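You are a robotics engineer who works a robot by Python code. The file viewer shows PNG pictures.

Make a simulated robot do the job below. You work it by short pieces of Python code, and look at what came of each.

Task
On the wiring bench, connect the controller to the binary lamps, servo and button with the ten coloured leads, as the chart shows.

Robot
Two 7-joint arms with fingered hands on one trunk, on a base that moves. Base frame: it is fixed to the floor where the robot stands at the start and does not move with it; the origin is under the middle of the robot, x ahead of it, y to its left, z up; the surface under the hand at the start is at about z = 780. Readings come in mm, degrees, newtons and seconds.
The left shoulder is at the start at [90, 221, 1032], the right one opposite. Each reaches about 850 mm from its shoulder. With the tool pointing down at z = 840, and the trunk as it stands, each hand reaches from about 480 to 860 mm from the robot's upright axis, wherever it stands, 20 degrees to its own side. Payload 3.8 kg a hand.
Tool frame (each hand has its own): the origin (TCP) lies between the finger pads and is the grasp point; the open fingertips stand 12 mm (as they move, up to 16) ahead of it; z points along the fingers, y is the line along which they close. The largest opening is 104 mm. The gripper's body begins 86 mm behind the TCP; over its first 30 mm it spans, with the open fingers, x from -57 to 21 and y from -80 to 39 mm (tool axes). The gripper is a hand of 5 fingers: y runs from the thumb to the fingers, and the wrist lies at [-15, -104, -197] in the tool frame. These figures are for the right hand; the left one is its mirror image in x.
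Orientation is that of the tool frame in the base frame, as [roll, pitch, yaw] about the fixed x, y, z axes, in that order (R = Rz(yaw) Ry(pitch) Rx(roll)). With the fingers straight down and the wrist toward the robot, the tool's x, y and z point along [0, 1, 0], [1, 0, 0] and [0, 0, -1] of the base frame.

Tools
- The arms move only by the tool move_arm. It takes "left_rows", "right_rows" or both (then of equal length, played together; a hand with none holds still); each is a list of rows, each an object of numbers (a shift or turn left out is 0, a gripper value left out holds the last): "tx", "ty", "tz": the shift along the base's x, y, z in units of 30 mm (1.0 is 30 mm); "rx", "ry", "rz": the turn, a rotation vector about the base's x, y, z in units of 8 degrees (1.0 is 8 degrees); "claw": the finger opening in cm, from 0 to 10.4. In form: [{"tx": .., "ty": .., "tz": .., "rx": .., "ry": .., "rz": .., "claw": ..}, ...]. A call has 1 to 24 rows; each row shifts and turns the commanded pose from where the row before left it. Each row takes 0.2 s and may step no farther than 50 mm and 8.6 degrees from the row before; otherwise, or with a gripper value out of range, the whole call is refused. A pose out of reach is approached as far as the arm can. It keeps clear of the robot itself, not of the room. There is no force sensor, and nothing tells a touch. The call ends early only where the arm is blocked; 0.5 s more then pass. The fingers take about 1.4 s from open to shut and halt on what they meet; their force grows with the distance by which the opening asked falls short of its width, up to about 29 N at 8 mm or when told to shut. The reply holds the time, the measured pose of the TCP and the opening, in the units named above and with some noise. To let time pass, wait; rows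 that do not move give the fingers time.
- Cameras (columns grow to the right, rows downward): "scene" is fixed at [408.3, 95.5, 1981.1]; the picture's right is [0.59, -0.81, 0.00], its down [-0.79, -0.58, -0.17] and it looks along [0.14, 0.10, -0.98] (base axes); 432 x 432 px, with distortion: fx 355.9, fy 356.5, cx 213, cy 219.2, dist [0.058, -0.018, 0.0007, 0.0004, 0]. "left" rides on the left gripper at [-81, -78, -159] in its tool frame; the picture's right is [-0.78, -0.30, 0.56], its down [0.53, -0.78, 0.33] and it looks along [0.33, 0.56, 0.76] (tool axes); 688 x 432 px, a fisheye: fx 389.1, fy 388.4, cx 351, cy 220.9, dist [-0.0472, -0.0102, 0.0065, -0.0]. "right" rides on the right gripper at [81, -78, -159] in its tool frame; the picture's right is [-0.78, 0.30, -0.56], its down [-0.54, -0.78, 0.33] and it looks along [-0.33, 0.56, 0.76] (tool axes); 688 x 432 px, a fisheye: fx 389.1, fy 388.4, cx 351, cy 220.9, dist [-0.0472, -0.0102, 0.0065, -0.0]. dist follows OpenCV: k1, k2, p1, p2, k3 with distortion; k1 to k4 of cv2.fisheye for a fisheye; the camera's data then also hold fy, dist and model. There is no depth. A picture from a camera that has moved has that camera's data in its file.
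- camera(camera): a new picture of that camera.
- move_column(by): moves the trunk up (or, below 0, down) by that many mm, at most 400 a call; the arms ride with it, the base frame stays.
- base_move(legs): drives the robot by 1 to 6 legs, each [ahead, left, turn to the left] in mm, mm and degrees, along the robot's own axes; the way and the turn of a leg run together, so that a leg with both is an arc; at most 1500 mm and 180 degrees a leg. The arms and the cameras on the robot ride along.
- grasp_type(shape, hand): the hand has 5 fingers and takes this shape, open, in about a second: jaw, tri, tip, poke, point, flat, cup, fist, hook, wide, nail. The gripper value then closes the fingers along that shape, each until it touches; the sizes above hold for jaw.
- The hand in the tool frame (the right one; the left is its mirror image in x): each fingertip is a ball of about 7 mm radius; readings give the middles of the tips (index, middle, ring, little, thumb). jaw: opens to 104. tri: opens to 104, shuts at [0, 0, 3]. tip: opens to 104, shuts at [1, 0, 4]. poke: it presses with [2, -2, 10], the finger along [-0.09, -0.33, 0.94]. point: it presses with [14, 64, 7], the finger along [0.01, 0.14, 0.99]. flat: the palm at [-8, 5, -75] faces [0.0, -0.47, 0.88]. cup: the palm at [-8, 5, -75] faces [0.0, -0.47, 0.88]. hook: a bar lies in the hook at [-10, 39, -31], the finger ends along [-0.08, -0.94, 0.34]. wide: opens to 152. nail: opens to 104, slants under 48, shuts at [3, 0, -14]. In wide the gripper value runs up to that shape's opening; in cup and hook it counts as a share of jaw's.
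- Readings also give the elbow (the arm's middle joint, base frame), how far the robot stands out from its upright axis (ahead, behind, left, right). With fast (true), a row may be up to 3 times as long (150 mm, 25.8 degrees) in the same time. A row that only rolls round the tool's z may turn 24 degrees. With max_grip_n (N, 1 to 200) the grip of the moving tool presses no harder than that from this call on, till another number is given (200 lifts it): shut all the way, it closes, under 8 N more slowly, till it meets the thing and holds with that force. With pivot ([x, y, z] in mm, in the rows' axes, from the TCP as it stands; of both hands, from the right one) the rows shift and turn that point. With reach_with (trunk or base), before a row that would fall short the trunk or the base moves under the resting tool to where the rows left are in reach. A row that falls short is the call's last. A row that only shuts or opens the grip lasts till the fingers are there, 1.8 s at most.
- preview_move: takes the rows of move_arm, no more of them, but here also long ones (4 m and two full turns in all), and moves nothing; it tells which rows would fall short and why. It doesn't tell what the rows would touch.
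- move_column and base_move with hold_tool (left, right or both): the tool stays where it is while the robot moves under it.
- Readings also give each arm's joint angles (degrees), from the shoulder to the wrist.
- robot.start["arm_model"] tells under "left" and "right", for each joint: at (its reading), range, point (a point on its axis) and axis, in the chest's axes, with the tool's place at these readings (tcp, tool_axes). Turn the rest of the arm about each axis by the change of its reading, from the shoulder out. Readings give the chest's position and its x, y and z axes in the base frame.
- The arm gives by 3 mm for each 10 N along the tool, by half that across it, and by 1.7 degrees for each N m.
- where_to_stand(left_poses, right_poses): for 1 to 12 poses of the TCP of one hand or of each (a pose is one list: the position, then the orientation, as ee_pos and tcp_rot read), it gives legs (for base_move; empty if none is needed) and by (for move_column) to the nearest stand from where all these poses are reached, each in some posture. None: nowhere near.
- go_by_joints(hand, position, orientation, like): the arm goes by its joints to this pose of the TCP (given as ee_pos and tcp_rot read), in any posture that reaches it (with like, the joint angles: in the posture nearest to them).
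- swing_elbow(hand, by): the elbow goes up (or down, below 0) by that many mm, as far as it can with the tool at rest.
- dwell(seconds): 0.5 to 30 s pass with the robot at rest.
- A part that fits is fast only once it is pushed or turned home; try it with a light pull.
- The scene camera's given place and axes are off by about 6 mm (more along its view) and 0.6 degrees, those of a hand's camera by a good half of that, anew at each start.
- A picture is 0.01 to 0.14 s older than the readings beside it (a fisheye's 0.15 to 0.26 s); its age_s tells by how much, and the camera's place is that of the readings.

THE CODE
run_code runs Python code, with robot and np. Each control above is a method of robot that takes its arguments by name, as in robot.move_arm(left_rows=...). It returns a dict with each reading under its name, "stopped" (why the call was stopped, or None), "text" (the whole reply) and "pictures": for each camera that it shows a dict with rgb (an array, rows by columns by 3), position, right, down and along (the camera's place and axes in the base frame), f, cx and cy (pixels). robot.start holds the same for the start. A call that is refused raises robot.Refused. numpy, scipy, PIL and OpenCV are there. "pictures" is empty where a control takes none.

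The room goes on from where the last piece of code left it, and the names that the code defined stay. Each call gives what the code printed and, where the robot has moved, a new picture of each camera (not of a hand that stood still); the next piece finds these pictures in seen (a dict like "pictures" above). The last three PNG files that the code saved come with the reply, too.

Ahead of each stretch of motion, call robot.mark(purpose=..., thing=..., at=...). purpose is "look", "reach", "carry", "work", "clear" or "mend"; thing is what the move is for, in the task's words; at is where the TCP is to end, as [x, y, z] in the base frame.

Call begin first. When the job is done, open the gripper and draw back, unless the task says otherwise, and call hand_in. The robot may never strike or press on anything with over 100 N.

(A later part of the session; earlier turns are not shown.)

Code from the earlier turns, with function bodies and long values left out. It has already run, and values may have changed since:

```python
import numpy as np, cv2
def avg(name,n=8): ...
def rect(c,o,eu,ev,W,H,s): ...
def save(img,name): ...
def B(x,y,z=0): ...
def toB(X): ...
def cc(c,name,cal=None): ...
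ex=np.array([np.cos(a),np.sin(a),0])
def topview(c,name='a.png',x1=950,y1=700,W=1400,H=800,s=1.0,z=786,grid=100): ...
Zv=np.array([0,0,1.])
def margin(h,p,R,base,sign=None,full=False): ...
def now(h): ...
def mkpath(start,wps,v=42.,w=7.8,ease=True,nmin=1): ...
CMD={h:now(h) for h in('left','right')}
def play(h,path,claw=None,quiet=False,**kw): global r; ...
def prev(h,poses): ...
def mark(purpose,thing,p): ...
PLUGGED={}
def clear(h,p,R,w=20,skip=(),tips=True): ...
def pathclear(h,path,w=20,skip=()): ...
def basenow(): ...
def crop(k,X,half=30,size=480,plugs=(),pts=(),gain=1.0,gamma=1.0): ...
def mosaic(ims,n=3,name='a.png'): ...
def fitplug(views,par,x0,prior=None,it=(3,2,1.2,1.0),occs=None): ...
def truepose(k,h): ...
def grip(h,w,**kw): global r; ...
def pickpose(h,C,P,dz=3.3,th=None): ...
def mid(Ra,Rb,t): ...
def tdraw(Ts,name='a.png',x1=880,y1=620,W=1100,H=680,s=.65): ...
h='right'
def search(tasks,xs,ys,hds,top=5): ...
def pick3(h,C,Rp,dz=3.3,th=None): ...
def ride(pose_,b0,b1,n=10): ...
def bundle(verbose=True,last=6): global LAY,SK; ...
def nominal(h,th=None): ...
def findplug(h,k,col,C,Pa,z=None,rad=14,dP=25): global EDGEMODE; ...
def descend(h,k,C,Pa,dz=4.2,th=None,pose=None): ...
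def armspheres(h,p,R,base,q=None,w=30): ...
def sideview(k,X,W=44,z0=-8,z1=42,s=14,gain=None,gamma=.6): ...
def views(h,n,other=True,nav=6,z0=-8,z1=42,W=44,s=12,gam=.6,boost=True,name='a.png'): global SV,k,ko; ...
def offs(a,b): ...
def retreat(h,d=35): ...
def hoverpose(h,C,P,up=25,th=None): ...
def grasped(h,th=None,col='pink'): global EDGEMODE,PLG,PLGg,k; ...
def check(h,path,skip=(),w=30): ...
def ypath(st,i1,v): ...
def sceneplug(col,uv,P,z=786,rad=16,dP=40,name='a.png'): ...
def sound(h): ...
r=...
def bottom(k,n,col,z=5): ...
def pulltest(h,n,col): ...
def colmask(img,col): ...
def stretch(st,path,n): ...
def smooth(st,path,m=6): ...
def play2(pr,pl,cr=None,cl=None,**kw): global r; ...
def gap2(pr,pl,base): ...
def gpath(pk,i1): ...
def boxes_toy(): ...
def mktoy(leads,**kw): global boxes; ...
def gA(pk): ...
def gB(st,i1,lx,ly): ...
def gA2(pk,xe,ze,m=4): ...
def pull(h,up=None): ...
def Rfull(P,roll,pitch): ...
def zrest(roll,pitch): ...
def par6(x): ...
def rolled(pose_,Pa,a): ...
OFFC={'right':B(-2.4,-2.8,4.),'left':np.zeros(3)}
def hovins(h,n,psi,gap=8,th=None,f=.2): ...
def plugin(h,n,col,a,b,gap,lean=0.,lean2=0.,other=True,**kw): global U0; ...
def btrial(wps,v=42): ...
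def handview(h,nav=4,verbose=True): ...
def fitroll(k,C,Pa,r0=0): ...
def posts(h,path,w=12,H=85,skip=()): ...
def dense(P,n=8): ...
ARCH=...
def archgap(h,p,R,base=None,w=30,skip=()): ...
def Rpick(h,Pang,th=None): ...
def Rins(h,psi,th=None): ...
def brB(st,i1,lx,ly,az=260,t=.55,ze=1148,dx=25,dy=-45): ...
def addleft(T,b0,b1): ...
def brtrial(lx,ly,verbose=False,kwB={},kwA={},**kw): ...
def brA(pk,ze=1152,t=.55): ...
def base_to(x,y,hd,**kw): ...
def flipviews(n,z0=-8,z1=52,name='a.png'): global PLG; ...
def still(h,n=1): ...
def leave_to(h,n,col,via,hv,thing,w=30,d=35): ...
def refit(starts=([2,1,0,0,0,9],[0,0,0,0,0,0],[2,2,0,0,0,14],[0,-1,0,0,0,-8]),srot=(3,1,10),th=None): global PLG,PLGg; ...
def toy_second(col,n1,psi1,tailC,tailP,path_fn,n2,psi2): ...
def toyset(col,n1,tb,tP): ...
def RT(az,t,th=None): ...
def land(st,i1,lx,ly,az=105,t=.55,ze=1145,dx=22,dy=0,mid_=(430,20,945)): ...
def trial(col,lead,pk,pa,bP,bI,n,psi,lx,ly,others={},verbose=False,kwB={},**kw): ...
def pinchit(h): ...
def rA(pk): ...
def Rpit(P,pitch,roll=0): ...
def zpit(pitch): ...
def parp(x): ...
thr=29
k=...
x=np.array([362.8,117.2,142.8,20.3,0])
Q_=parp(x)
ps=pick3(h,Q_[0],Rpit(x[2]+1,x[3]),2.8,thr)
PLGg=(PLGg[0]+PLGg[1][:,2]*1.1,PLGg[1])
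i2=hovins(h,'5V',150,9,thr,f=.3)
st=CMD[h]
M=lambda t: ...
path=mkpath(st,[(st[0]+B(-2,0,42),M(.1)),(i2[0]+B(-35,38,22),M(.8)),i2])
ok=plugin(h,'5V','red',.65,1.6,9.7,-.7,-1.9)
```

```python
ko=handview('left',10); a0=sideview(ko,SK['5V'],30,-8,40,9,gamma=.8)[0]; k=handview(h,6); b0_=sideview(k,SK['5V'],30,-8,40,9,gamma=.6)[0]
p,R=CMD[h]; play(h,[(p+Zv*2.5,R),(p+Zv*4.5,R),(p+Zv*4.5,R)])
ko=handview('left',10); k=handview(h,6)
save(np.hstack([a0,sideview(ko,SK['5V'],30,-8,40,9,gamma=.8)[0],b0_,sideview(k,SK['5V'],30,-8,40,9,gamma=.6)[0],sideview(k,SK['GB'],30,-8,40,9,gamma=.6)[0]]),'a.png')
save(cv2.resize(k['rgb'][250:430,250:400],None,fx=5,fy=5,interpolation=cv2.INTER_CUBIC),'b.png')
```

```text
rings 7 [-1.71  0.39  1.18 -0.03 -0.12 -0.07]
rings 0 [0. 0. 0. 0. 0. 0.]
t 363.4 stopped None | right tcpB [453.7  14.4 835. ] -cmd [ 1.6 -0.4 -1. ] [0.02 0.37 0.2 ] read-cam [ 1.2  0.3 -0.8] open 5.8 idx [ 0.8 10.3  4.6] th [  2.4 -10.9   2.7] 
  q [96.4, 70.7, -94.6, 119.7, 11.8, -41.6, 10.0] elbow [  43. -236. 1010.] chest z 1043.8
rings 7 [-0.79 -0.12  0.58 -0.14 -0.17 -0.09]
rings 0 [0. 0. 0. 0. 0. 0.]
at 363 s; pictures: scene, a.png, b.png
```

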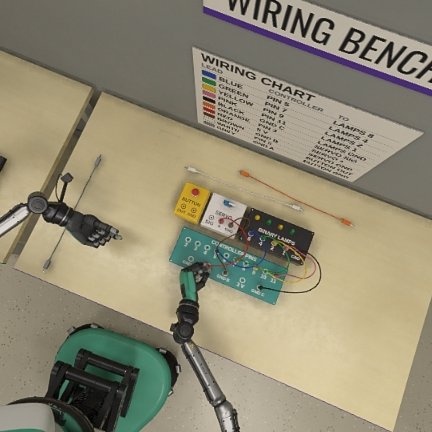

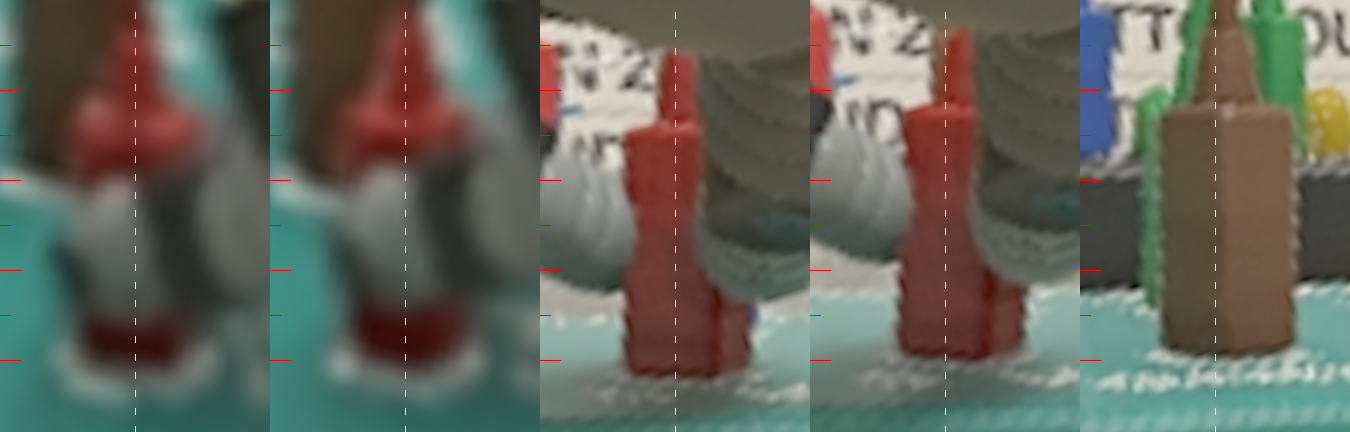

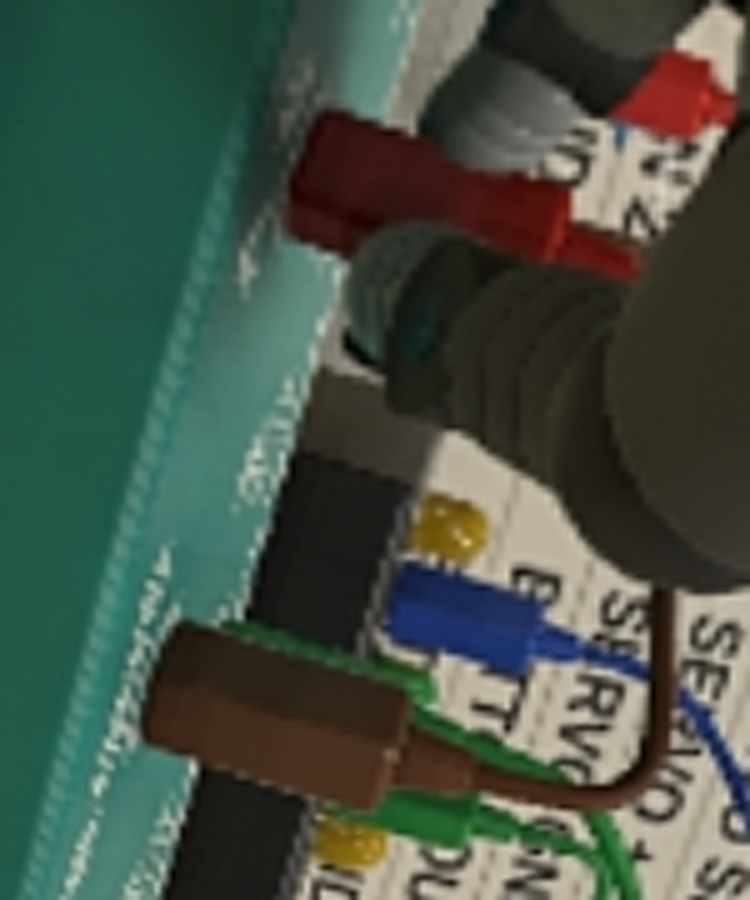

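```python
sc=avg('scene',10); ks=cc(sc,'scene'); topview(sc,'a.png',x1=880,y1=300,W=700,H=520,s=2.0)
ko=handview('left',10); im=rect(ko,B(760,0,1020),-ex,-Zv,400,240,3.2); im=im.copy()
for z in range(800,1020,20): cv2.putText(im,str(z),(2,int((1020-z)*3.2)+4),0,.4,(255,0,0),1)
for x in range(400,760,40): cv2.putText(im,str(x),(int((760-x)*3.2)-12,12),0,.4,(255,0,0),1)
save(im,'b.png'); print(toB(ko['position']))
Co,Po=sceneplug('orange',B(801,18,786),86,name=None); Cw,Pw=sceneplug('white',B(744,192,786),90,name=None); Cg,Pg=sceneplug('grey',B(266,504,786),180,name=None)
```

```text
rings 7 [-0.83 -0.14  0.61 -0.14 -0.16 -0.09]
[523.67933831 460.69237222 987.27623265]
scene plug [802.  17. 786.] 81.0
scene plug [746. 194. 786.] 90.0
scene plug [265. 508. 786.] 175.0
at 363 s; pictures: a.png, b.png
```

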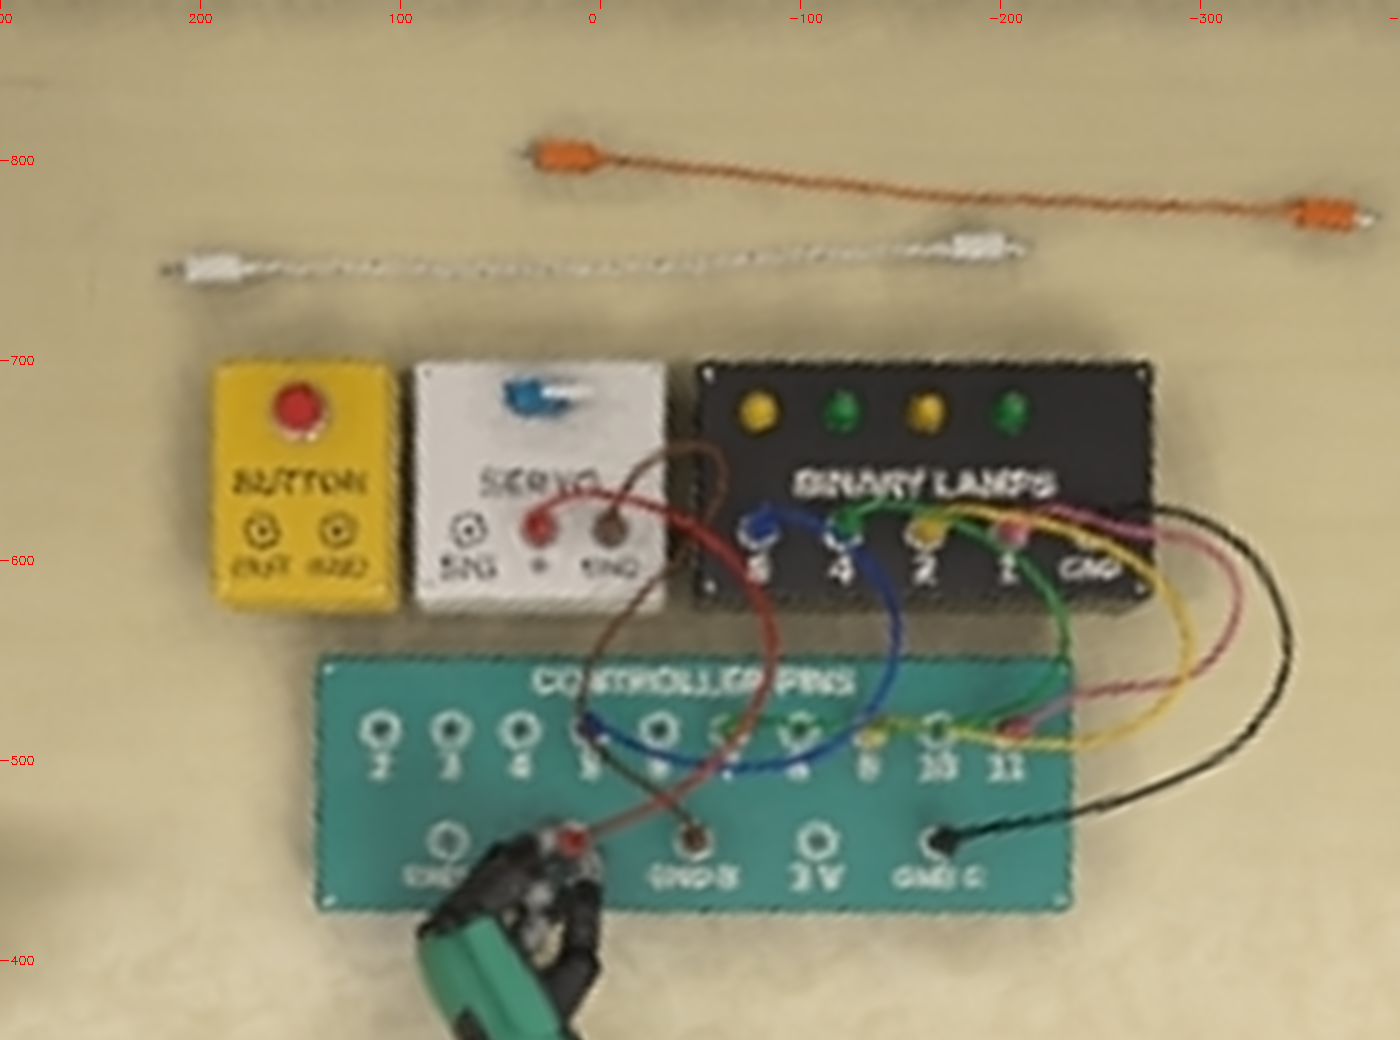

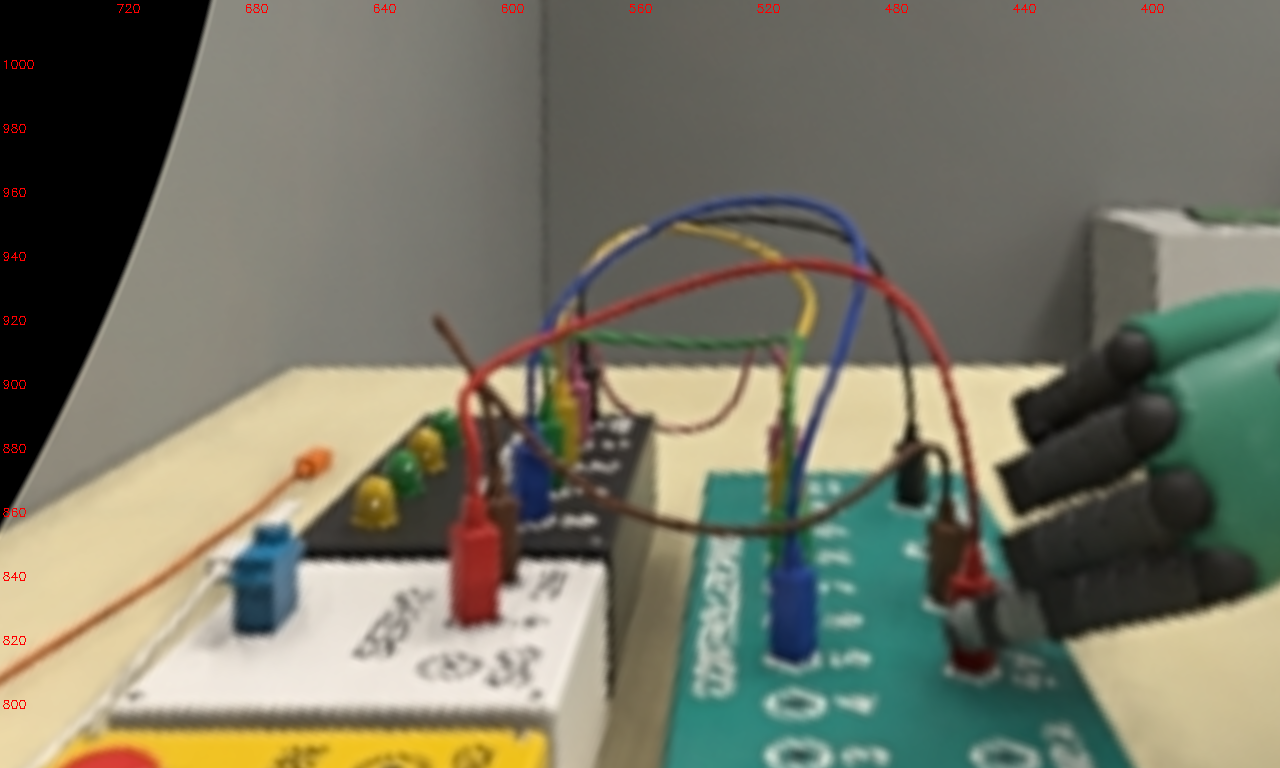

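```python
PLUGGED['5V']='red'
ARCH['blue']=dense([(512,6,848),(505,-10,885),(490,-45,925),(492,-75,948),(515,-110,952),(545,-128,940),(580,-118,915),(603,-90,895),(606,-75,870)])
ARCH['red']=dense([(458,15,850),(460,5,885),(468,-20,915),(490,-52,930),(530,-76,930),(570,-65,915),(600,-25,905),(613,10,895),(606,30,870)])
ARCH['brown']=dense([(458,-45,850),(468,-32,872),(510,5,856),(550,-3,858),(590,-38,880),(625,-55,910),(635,-42,915),(620,-15,900),(606,-4,870)])
ARCH['green']=dense([[512,-62,848],[510,-80,880],[510,-130,895],[515,-185,890],[545,-215,885],[580,-200,888],[605,-150,900],[606,-115,870]])
pko=pickpose(h,Co,87,4.2); print(clear(h,*pko,30))
tasks={'pick':(h,pko),'up':(h,(B(780,30,1000),RT(100,.3))),'up2':(h,(B(750,50,1140),RT(125,.5))),'top':(h,(B(690,110,1232),RT(145,.6))),'back':(h,(B(450,260,1205),RT(130,.55)))}
search(tasks,[-70,-40,-20],[0,80,160,240],[6,12,18,24],top=10)
for b in[(-40,80,18),(-40,160,12),(-40,160,18),(-40,240,18)]:
    m,q,el=margin(h,*pko,b,-1,True); print(b,int(m),None if q is None else (q.round(),toB(el).round()),archgap(h,*pko,b))
```

```text
[(2.5, 'table', 5), (25.3, 'leds', 22), (35.6, 'lamps', 22)]
['pick', 'up', 'up2', 'top', 'back']
(16, (-40, 80, 24), [57, 45, 29, 20, 16])
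(16, (-20, 80, 24), [65, 43, 30, 24, 16])
(15, (-20, 160, 18), [55, 45, 31, 24, 15])
(14, (-40, 160, 24), [53, 44, 30, 23, 14])
(14, (-40, 240, 24), [42, 43, 28, 20, 14])
(14, (-20, 240, 24), [52, 42, 26, 19, 14])
(13, (-20, 240, 18), [46, 44, 29, 22, 13])
(12, (-20, 80, 18), [58, 46, 28, 12, 17])
(12, (-20, 160, 24), [62, 43, 29, 21, 12])
(-99, (-70, 0, 6), [-99, -99, -99, -99, -99])
(-40, 80, 18) 49 (array([ 99.,  46., -94.,  51., 109., -31.,  28.]), array([ 384., -213., 1002.])) [(13, 'blue', 30), (27, 'yellow', 31)]
(-40, 160, 12) 33 (array([ 78.,  23.,  -9.,  35.,  51., -58.,   6.]), array([363., -91., 930.])) [(-15, 'blue', 30), (-7, 'red', 30)]
(-40, 160, 18) 45 (array([ 68.,  32.,  -5.,  47.,  54., -61.,  11.]), array([ 364., -100.,  903.])) [(-16, 'blue', 31), (-3, 'red', 30)]
(-40, 240, 18) 33 (array([ 74.,  40., -14.,  35.,  69., -60.,  -0.]), array([367., -54., 936.])) [(-22, 'red', 30), (-16, 'blue', 29)]
at 363 s; pictures: none, as the robot has not moved
```

```python
bG=(-35,70,22); bH=(-200,275,3); b0=basenow()
def oA(pk):
    a=mkpath(pk,[(pk[0]+B(0,-3,50),pk[1]),(B(788,20,1000),RT(98,.3)),(B(757,30,1140),RT(122,.5)),(B(700,85,1232),RT(142,.6)),(B(490,175,1228),RT(130,.55))],v=42,ease=False)
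    return [(pk[0]+Zv*12,pk[1])]+a[:8]+smooth(a[7],a[8:],5)
def land(st,i1,lx,ly,az=105,t=.55,ze=1145,dx=22,dy=0,mid_=(430,20,945)):
    Ra=RT(az,t); a=smooth(st,mkpath(st,[(B(lx,ly,ze),Ra)],v=30 if np.linalg.norm(st[0]-B(lx,ly,ze))<200 else 45,ease=False),5); b=[(B(lx+dx*f,ly+dy*f,ze-50*f),Ra) for f in(.15,.35,.6,1)]
    c=mkpath(b[-1],[(B(lx+dx*2.2,ly+dy*2,1035),mid(Ra,i1[1],.2)),(B(mid_[0],ly+mid_[1],mid_[2]),mid(Ra,i1[1],.7)),(i1[0]+B(-45,32,18),i1[1]),i1],v=40)
    return a+b+c
PLGg=nominal(h); OT={'white':(746,194,88)}; pk0=pickpose(h,B(802,17,786),86,4.2); L=(802,17,86)
kb=dict(az=120,dy=-12,mid_=(440,-70,945))
res=[trial('orange',L,pk0,oA(pk0),bG,bH,'sSIG',128,280,250,OT,True,kwB=kb),trial('orange',L,pk0,oA(pk0),bG,bH,'sSIG',128,280,250,kwB=kb,mu=.35,mp=.004),trial('orange',L,pk0,oA(pk0),bG,bH,'sSIG',128,290,280,kwB=kb),trial('orange',L,pk0,oA(pk0),bG,bH,'sSIG',128,265,110,kwB=dict(az=120))]
tdraw(res)
hv=hoverpose(h,Co,87,26); rt=retreat(h); pre=(B(410,75,950),mid(rt[1],Rpick(h,87-19),.3)); pr=mkpath(CMD[h],[rt,pre]); rr=ride(pre,b0,bG)
p2=mkpath(rr[-1],[(B(735,50,945),mid(rr[-1][1],hv[1],.7)),(hv[0]+B(-6,0,45),mid(rr[-1][1],hv[1],.97)),hv])
print([archgap(h,p,R)[0][0] for p,R in pr],[archgap(h,p,R,tuple(np.array(b0)+(np.array(bG)-b0)*(lambda t:t*t*(3-2*t))((i+1)/10)))[0][0] for i,(p,R) in enumerate(rr)],[archgap(h,p,R,bG)[0][0] for p,R in p2],pathclear(h,p2,30),toB(rr[-1][0]).round())
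```

```text
[[809, -249, 791], [789, -143, 795], [788, -80, 797], [788, 64, 841], [766, -15, 893], [678, 56, 904], [618, 158, 904], [561, 69, 908], [498, 136, 898], [551, 151, 900], [544, 81, 907], [477, 157, 898], [493, 131, 902], [414, 110, 902], [340, 173, 899], [375, 119, 903], [347, 139, 899], [341, 166, 894], [366, 122, 882], [310, 197, 841], [308, 200, 820], [331, 164, 813], [310, 202, 794], [314, 195, 795], [321, 187, 788], [324, 187, 786], [325, 187, 786], [333, 196, 786], [343, 205, 786]]
m [59, 60, 53, 42, 33, 30, 21, 26, 22, 18, 17, 14] [15, 16, 19, 20, 21, 24, 27, 31, 34, 41, 47, 57] [ 331.  203. 1228.] gap 294 70 posts (22.2, 's+', 5, 23) arch (21, 'red', 5)
(280, 250, {'az': 120, 'dy': -12, 'mid_': (440, -70, 945)}, {}) 23 24 (array([353., 212., 786.]), np.float64(121.0), np.float64(-0.0)) [('white', [746.0, 194.0, 786.0])]
(280, 250, {'az': 120, 'dy': -12, 'mid_': (440, -70, 945)}, {'mu': 0.35, 'mp': 0.004}) 23 24 (array([361., 200., 786.]), np.float64(116.0), np.float64(-0.0)) []
(290, 280, {'az': 120, 'dy': -12, 'mid_': (440, -70, 945)}, {}) 23 26 (array([365., 246., 786.]), np.float64(127.0), np.float64(0.0)) []
(265, 110, {'az': 120}, {}) 23 25 (array([315.,  93., 786.]), np.float64(148.0), np.float64(-0.0)) []
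[18, 38, 50, 63, 77, 90, 94] [90, 83, 77, 79, 91, 101, 96, 89, 88, 87] [85, 80, 78, 78, 80, 85, 93, 97, 89, 77, 49, 33, 27] (28.3, 'table', 5, 12) [600. 112. 950.]
at 363 s; pictures: a.png
```

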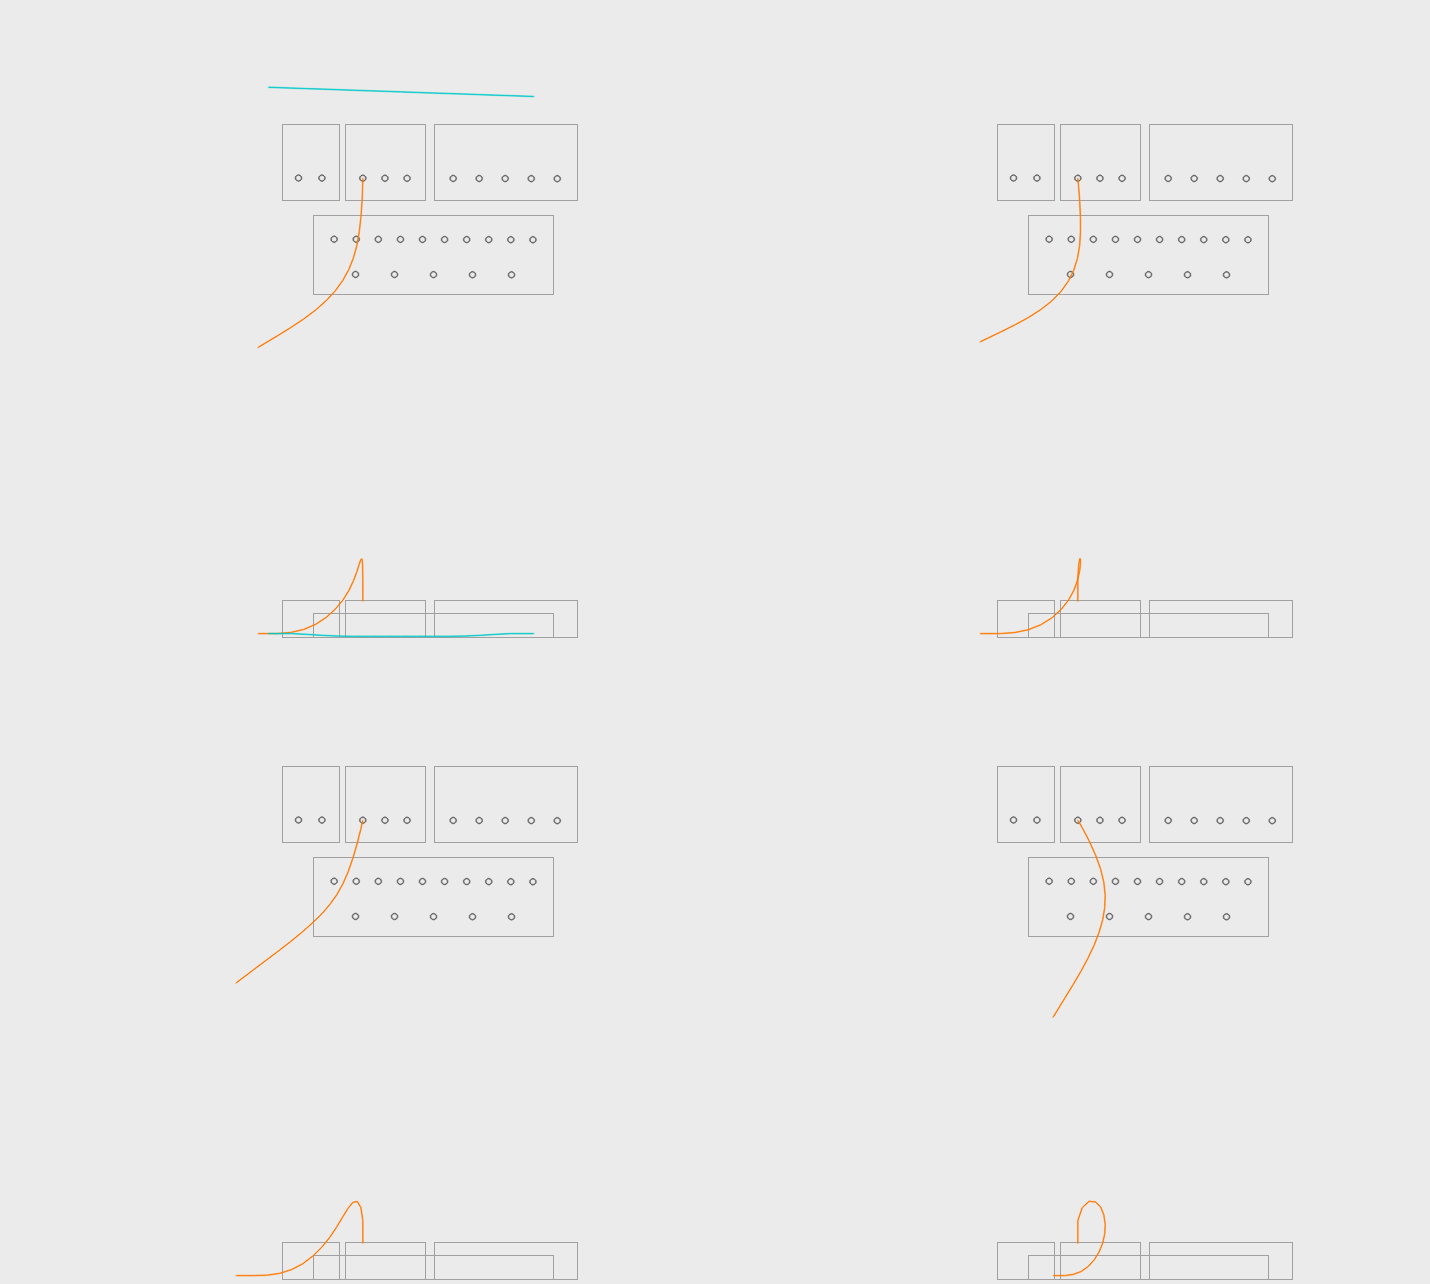

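```python
def setoff(h): OFFC[h]=(now(h)[0]+np.array(r[h+'_ee_pos'])-B(1.1,.4,.4)-2*CMD[h][0])*.45
def oA(pk):
    a=mkpath(pk,[(pk[0]+B(0,-3,50),pk[1]),(B(788,20,1000),RT(98,.3)),(B(757,45,1140),RT(122,.5)),(B(695,115,1232),RT(142,.6)),(B(490,190,1228),RT(130,.55))],v=42,ease=False)
    return [(pk[0]+Zv*12,pk[1])]+a[:8]+smooth(a[7],a[8:],5)
if check(h,pr,skip=('5V',)):
    mark('clear','red lead, plug in socket 5 V',rt[0]); grip(h,30); mark('reach','orange lead',pko[0])
    if play(h,pr):
        base_to(*bG); st=CMD[h]; p2=mkpath(st,[(B(735,50,945),mid(st[1],hv[1],.7)),(hv[0]+B(-6,0,45),mid(st[1],hv[1],.97)),hv])
        if check(h,p2):
            play(h,p2+[p2[-1]]); setoff(h); k=handview(h,6); C,Pa=findplug(h,k,'orange',Co,86); print(toB(C),Pa,toB(OFFC[h]).round(1)); save(crop(k,C,32,560,gamma=.6),'b.png')
            S_=armspheres(h,*CMD[h],basenow(),r['right_joint angles']); print(min((round(float((np.linalg.norm(toB(S_[0])[:,None]-A[None],axis=2).min(1)-S_[1]).min())),n) for n,A in ARCH.items()))
```

```text
rows 7 clear (21.2, 'ctrl', 5, 0) other arm 162 margin 16
every row is in reach
t 365.2 stopped None | right tcpB [452.8  14.2 836. ] -cmd [ 0.8 -0.6  0.1] [0.04 0.1  0.21] read-cam [1.8 1.2 1.8] open 30.8 idx [-0.4 22.3  4.3] th [ -0.1 -23.5   2.9] 
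  q [96.5, 70.7, -94.5, 119.8, 11.8, -41.7, 10.0] elbow [  43. -236. 1010.] chest z 1043.2
t 367.0 stopped None | right tcpB [410.8  76.2 950.6] -cmd [0.8 1.2 0.6] [-0.13  0.05  0.23] read-cam [ 2.1 -0.3 -0.4] open 30.7 idx [-0.4 22.3  4.3] th [ -0.1 -23.5   2.9] 
  q [109.0, 64.8, -82.1, 126.0, 42.0, -65.6, 29.2] elbow [  73. -222. 1039.] chest z 1040.8
base [-28.   66.1  22.3] None 369.4
rows 13 clear (28.3, 'table', 5, 12) other arm 171 margin 20
every row is in reach
t 372.6 stopped None | right tcpB [793.6  13.  819.3] -cmd [-1.3  1.2  1.6] [ 0.04 -0.18 -0.04] read-cam [-0.4 -1.9  0.5] open 30.7 idx [-0.4 22.3  4.3] th [ -0.1 -23.5   2.9] 
  q [89.8, 58.6, -74.3, 68.1, 86.5, -38.3, 43.7] elbow [ 389. -252.  987.] chest z 1040.3
rings 0 [0. 0. 0. 0. 0. 0.]
plug [800.4  16.5  85.8] [0.05 0.09 0.47] 0.23 71
[800.38060062  16.51960158 786.        ] 85.84005839725988 [-1.9  0.1  1.5]
(25, 'yellow')
at 373 s; pictures: scene, right, left, a.png, b.png
```

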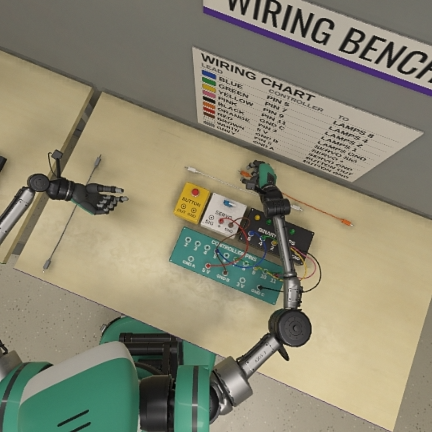

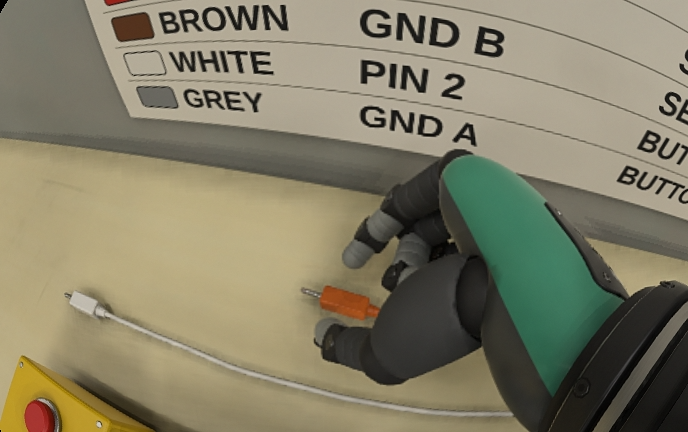

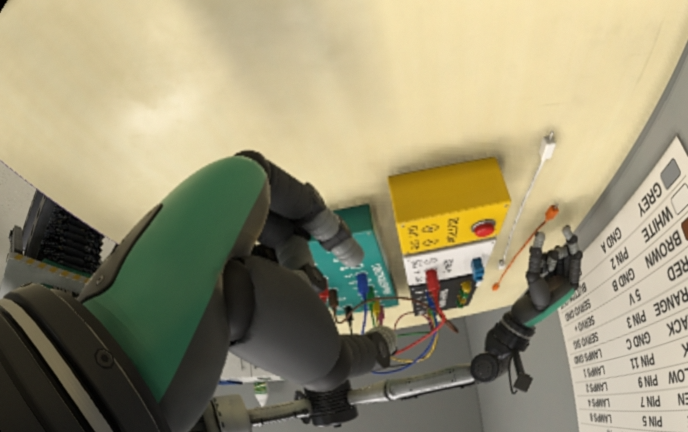

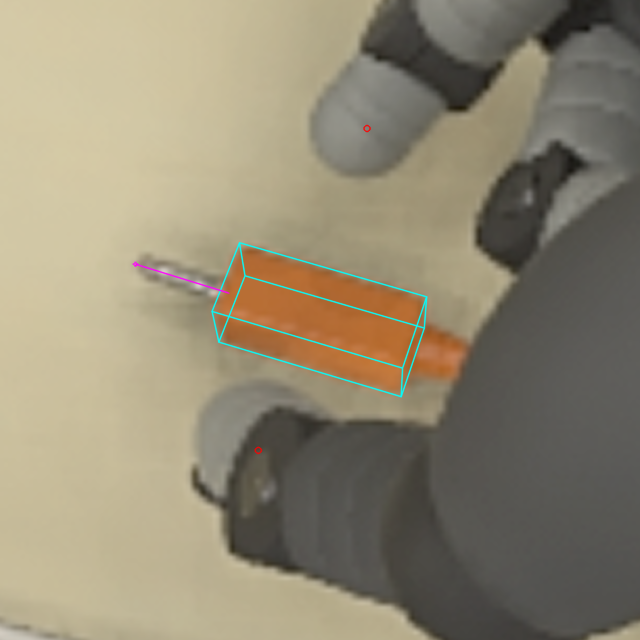

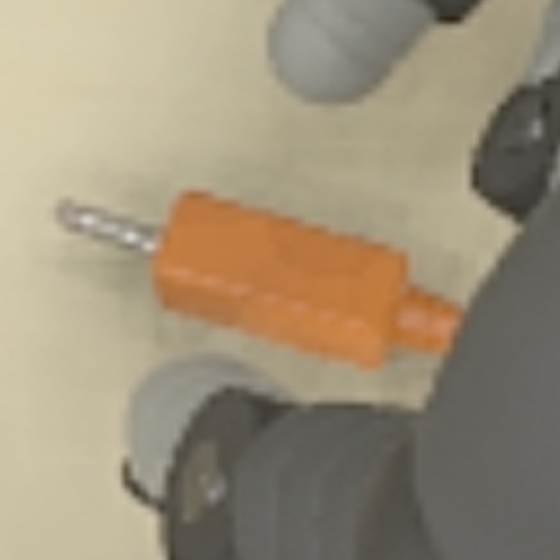

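```python
descend(h,k,C,Pa+1.2,dz=4.0); pinchit(h); grasped(h,None,'orange'); sound(h)
```

```text
t 373.9 stopped None | right tcpB [801.5   9.1 792.2] -cmd [-0.7 -1.2  2.1] [ 0.03 -0.28 -0.15] read-cam [2.5 0.  0.3] open 30.8 idx [-0.4 22.3  4.3] th [ -0.1 -23.5   2.9] 
  q [87.0, 56.0, -73.5, 63.5, 88.4, -35.8, 39.6] elbow [ 391. -242.  974.] chest z 1040.4
t 375.4 stopped None | right tcpB [801.9  10.5 791.6] -cmd [-0.3  0.2  1.5] [-0.04 -0.2  -0.21] read-cam [ 0.5 -0.7  0.4] open 7.9 idx [ 2.6 10.   4.6] th [  0.5 -12.8   3.2] 
  q [87.0, 56.0, -73.5, 63.6, 88.3, -35.8, 39.7] elbow [ 391. -242.  974.] chest z 1040.3
rings 0 [0. 0. 0. 0. 0. 0.]
inhand [0.9 0.9 0.  6.4 0.  1.5] res 0.15 35
plug [800.1  16.9 785.9] tips z 789.4 789.3
sound True [ 2.1 22.8  1.4]
at 375 s; pictures: scene, right, a.png
```

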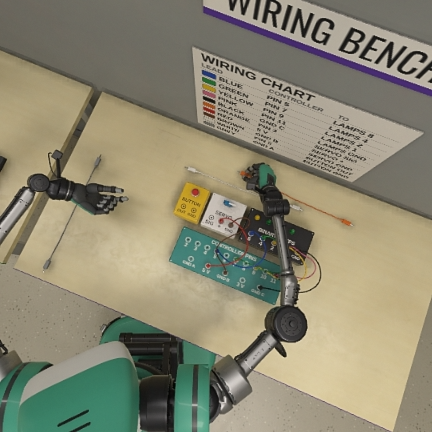

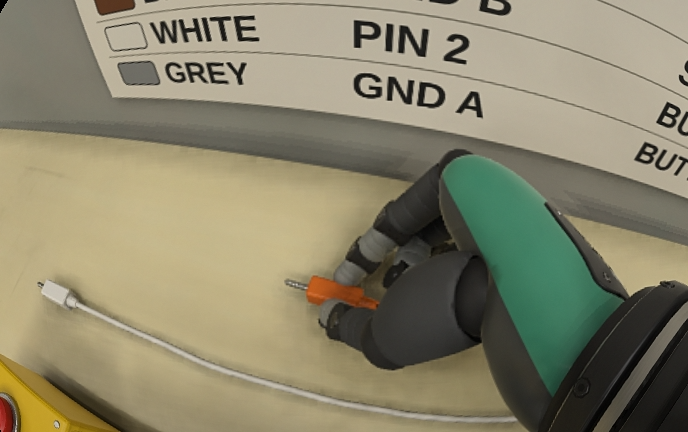

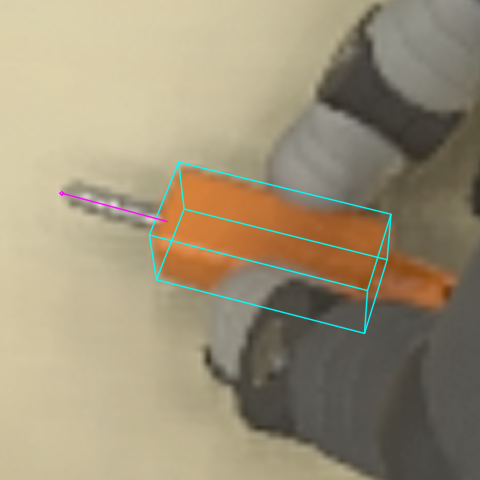

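```python
pa=oA(CMD[h]); i1=hovins(h,'sSIG',128,9); kb=dict(az=120,dy=-12,mid_=(440,-60,945))
if check(h,pa[2:],w=12):
    mark('carry','orange lead, plug to SERVO SIG',i1[0])
    if play(h,pa,quiet=True):
        base_to(*bH); i1=hovins(h,'sSIG',128,9); pb=land(CMD[h],i1,275,225,**kb)
        o=prev(h,pb if len(pb)<=24 else pb[::-2][::-1])
        if 'every row' in o['text'] and play(h,pb+[pb[-1]]): setoff(h); views(h,'sSIG')
```

```text
rows 21 clear (37.2, 'wall', 3, 0) other arm 287 margin 15
every row is in reach
base [-202.3  273.     2.8] None 383.4
every row is in reach
t 389.7 stopped None | right tcpB [604.2  66.6 878.2] -cmd [-0.  -1.3 -1. ] [-0.02  0.02  0.18] read-cam [-0.4  0.2  1.9] open 6.9 idx [0.4 8.1 3.6] th [  0.4 -12.7   3.1] 
  q [111.1, 35.2, -101.2, 74.7, 35.9, -51.8, 10.2] elbow [ 165.  -76. 1044.] chest z 1041.4
rings 7 [ 1.02 -0.09 -0.96  0.05  0.06 -0.03]
rings 7 [-0.8  -1.39  0.64 -0.07 -0.05 -0.16]
right dirs [array([-0.49, -0.87]), array([-0.98, -0.19])] true-cmd [-0.9 -0.5  0.7]
at 390 s; pictures: scene, right, left, a.png
```

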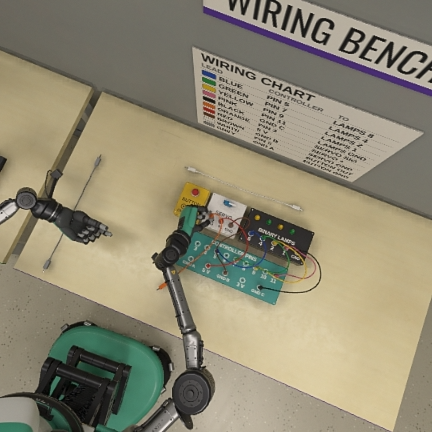

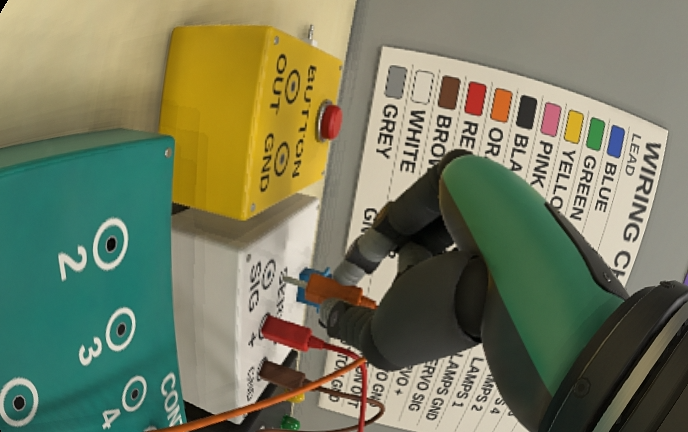

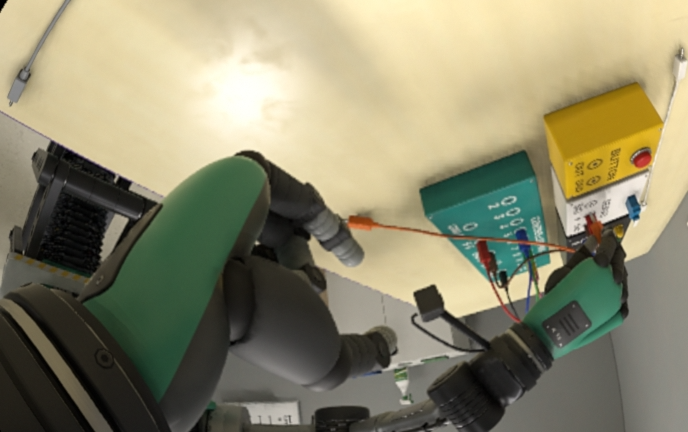

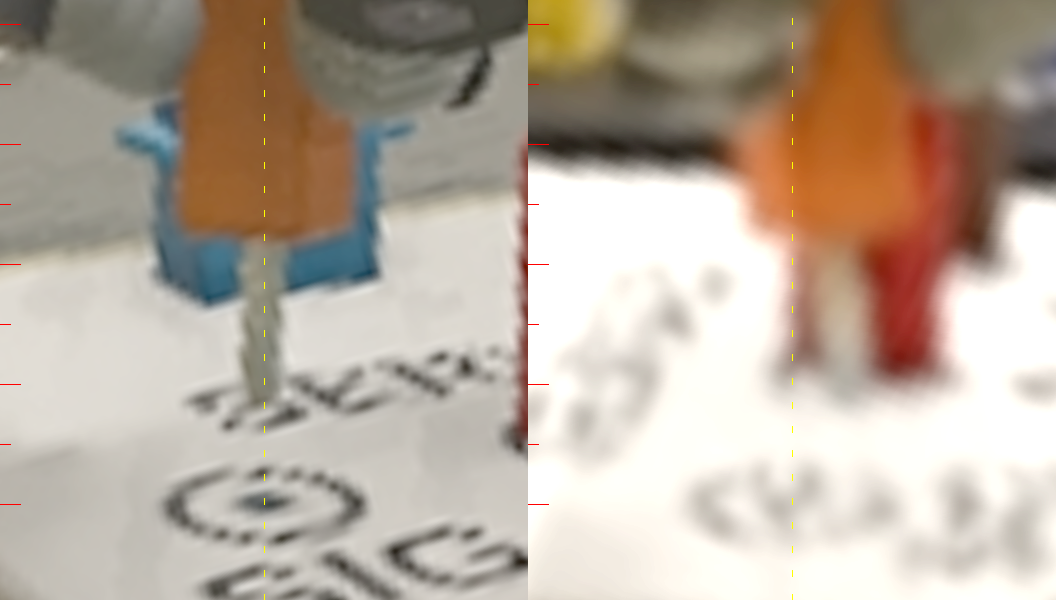

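```python
print(toB(offs(-.25,4.4))); ok=plugin(h,'sSIG','orange',-.25,4.4,10.1,.5,-1.5); print('seated',ok)
C,Pa=sceneplug('orange',(162,287),125,name='a.png')
```

```text
[-5.09415667  3.11672774  0.        ]
t 391.0 stopped None | right tcpB [608.4  65.2 865.6] -cmd [-0.9  0.4  0.7] [ 0.01 -0.11  0.14] read-cam [ 0.8 -0.3 -1.2] open 8.5 idx [2.1 8.7 3.9] th [  0.4 -12.7   3.1] 
  q [109.5, 34.5, -101.2, 72.7, 34.5, -50.3, 10.9] elbow [ 168.  -67. 1040.] chest z 1042.1
rings 6 [ 1.    0.15 -0.48 -0.01  0.1   0.01]
rings 6 [-0.99 -0.71  0.21 -0.05 -0.05 -0.26]
right dirs [array([-0.49, -0.87]), array([-0.98, -0.19])] true-cmd [-1.  -0.2  1.6]
after entry, lower edge 11.1
t 394.2 stopped None | right tcpB [604.7  66.4 851.4] -cmd [-1.6  3.6  7.3] [ 0.08 -0.67  0.3 ] read-cam [ 1.  -0.6  2.4] open 8.1 idx [1.6 9.9 3.5] th [  0.3 -11.9   2. ] 
  q [107.8, 35.0, -101.0, 73.7, 31.8, -49.9, 13.0] elbow [ 166.  -72. 1030.] chest z 1041.9
rings 5 [ 5.67 -0.3  -2.34  0.06  0.29 -0.  ]
right dirs [array([-0.48, -0.88])] true-cmd [-1.7  3.5 10.2]
lower edge -0.3
t 395.0 stopped None | right tcpB [604.2  64.3 856.5] -cmd [-2.7 -0.6 -1.9] [ 0.    0.12 -0.  ] read-cam [ 3.   0.  -0.2] open 7.5 idx [1.4 9.2 4.2] th [  2.8 -11.8   3.4] 
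  q [108.4, 34.9, -100.7, 73.5, 33.3, -50.6, 11.5] elbow [ 166.  -71. 1034.] chest z 1041.3
rings 5 [-1.86 -0.98 -0.24  0.33  0.23 -0.04]
right dirs [array([-0.48, -0.88])] true-cmd [-1.4  0.8 -2.6]
lower edge pressed / pulled -0.3 -0.2
seated True
scene plug [344. 128. 786.] 150.0
at 395 s; pictures: scene, right, c.png, b.png, a.png
```

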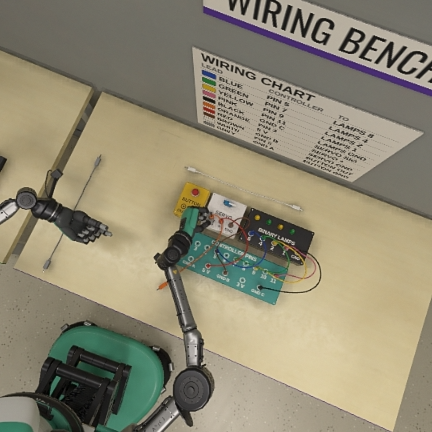

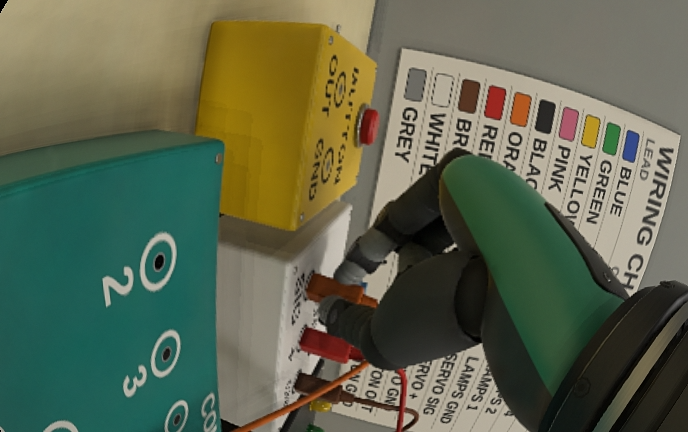

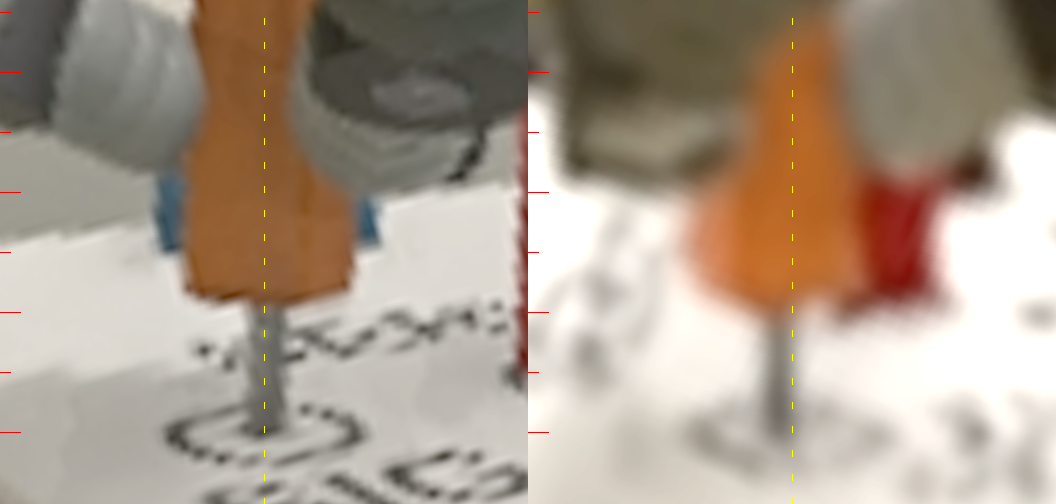

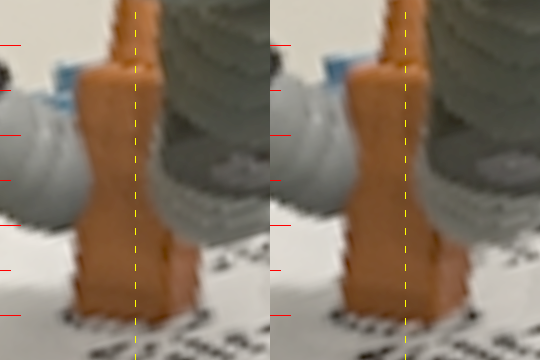

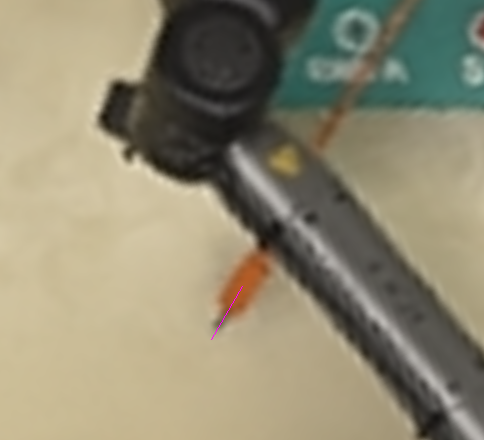

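```python
k=handview(h,8); print(bottom(k,'sSIG','orange'),bottom(k,'s+','red')); save(np.hstack([sideview(k,SK[n],34,-6,40,10,gamma=.55)[0] for n in('sSIG','s+')]),'b.png')
ko=handview('left',10); ks=cc(avg('scene',8),'scene'); ims=[]
for p0 in(3,14):
    x,sd,e,n=fitplug([ko,ks],parp,[344,128,150,p0,0],lambda x:np.array([x[4]/5]),it=(3,2,1.2,1),occs=[None,None]); print(x.round(1),sd.round(1),round(e,2),n); P_=parp(x)
    ims+=[crop(ko,P_[0],40,450,plugs=[P_[:2]],gamma=.9),crop(ks,P_[0],40,450,plugs=[P_[:2]],gamma=.9)]
    for th in(36,33,30): ps=pick3(h,P_[0],Rpit(x[2],x[3]),3.5,th); print('  ',th,clear(h,*ps,30)[:2],archgap(h,*ps,skip=()),int(margin(h,*ps,basenow(),-1)))
mosaic(ims,2)
```

```text
rings 5 [-1.86 -0.97 -0.23  0.33  0.23 -0.04]
-0.2 -0.1
rings 5 [-0.76 -1.2   0.85 -0.04 -0.06 -0.17]
[345.4 126.  147.3 -21.9   0.5] [0.4 0.4 3.1 3.3 3.7] 0.64 38
   36 [(-27.0, 'ctrl', 20), (-17.2, 'plugGB', 23)] [(-15, 'brown', 23), (-9, 'red', 22)] 26
   33 [(-22.1, 'ctrl', 20), (-12.4, 'table', 15)] [(-8, 'brown', 23), (-8, 'red', 22)] 28
   30 [(-17.2, 'ctrl', 20), (-9.4, 'table', 15)] [(-7, 'red', 22), (-1, 'brown', 23)] 30
[342.9 127.5 152.8  18.7  -1.5] [0.4 0.4 2.2 0.6 2.1] 0.11 47
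   36 [(7.1, 'table', 5), (14.6, 'ctrl', 15)] [(64, 'red', 22), (92, 'brown', 22)] 48
   33 [(7.1, 'table', 5), (16.6, 'ctrl', 15)] [(73, 'red', 22), (100, 'brown', 22)] 48
   30 [(7.2, 'table', 5), (18.8, 'ctrl', 15)] [(81, 'red', 22), (108, 'brown', 22)] 46
at 395 s; pictures: b.png, a.png
```

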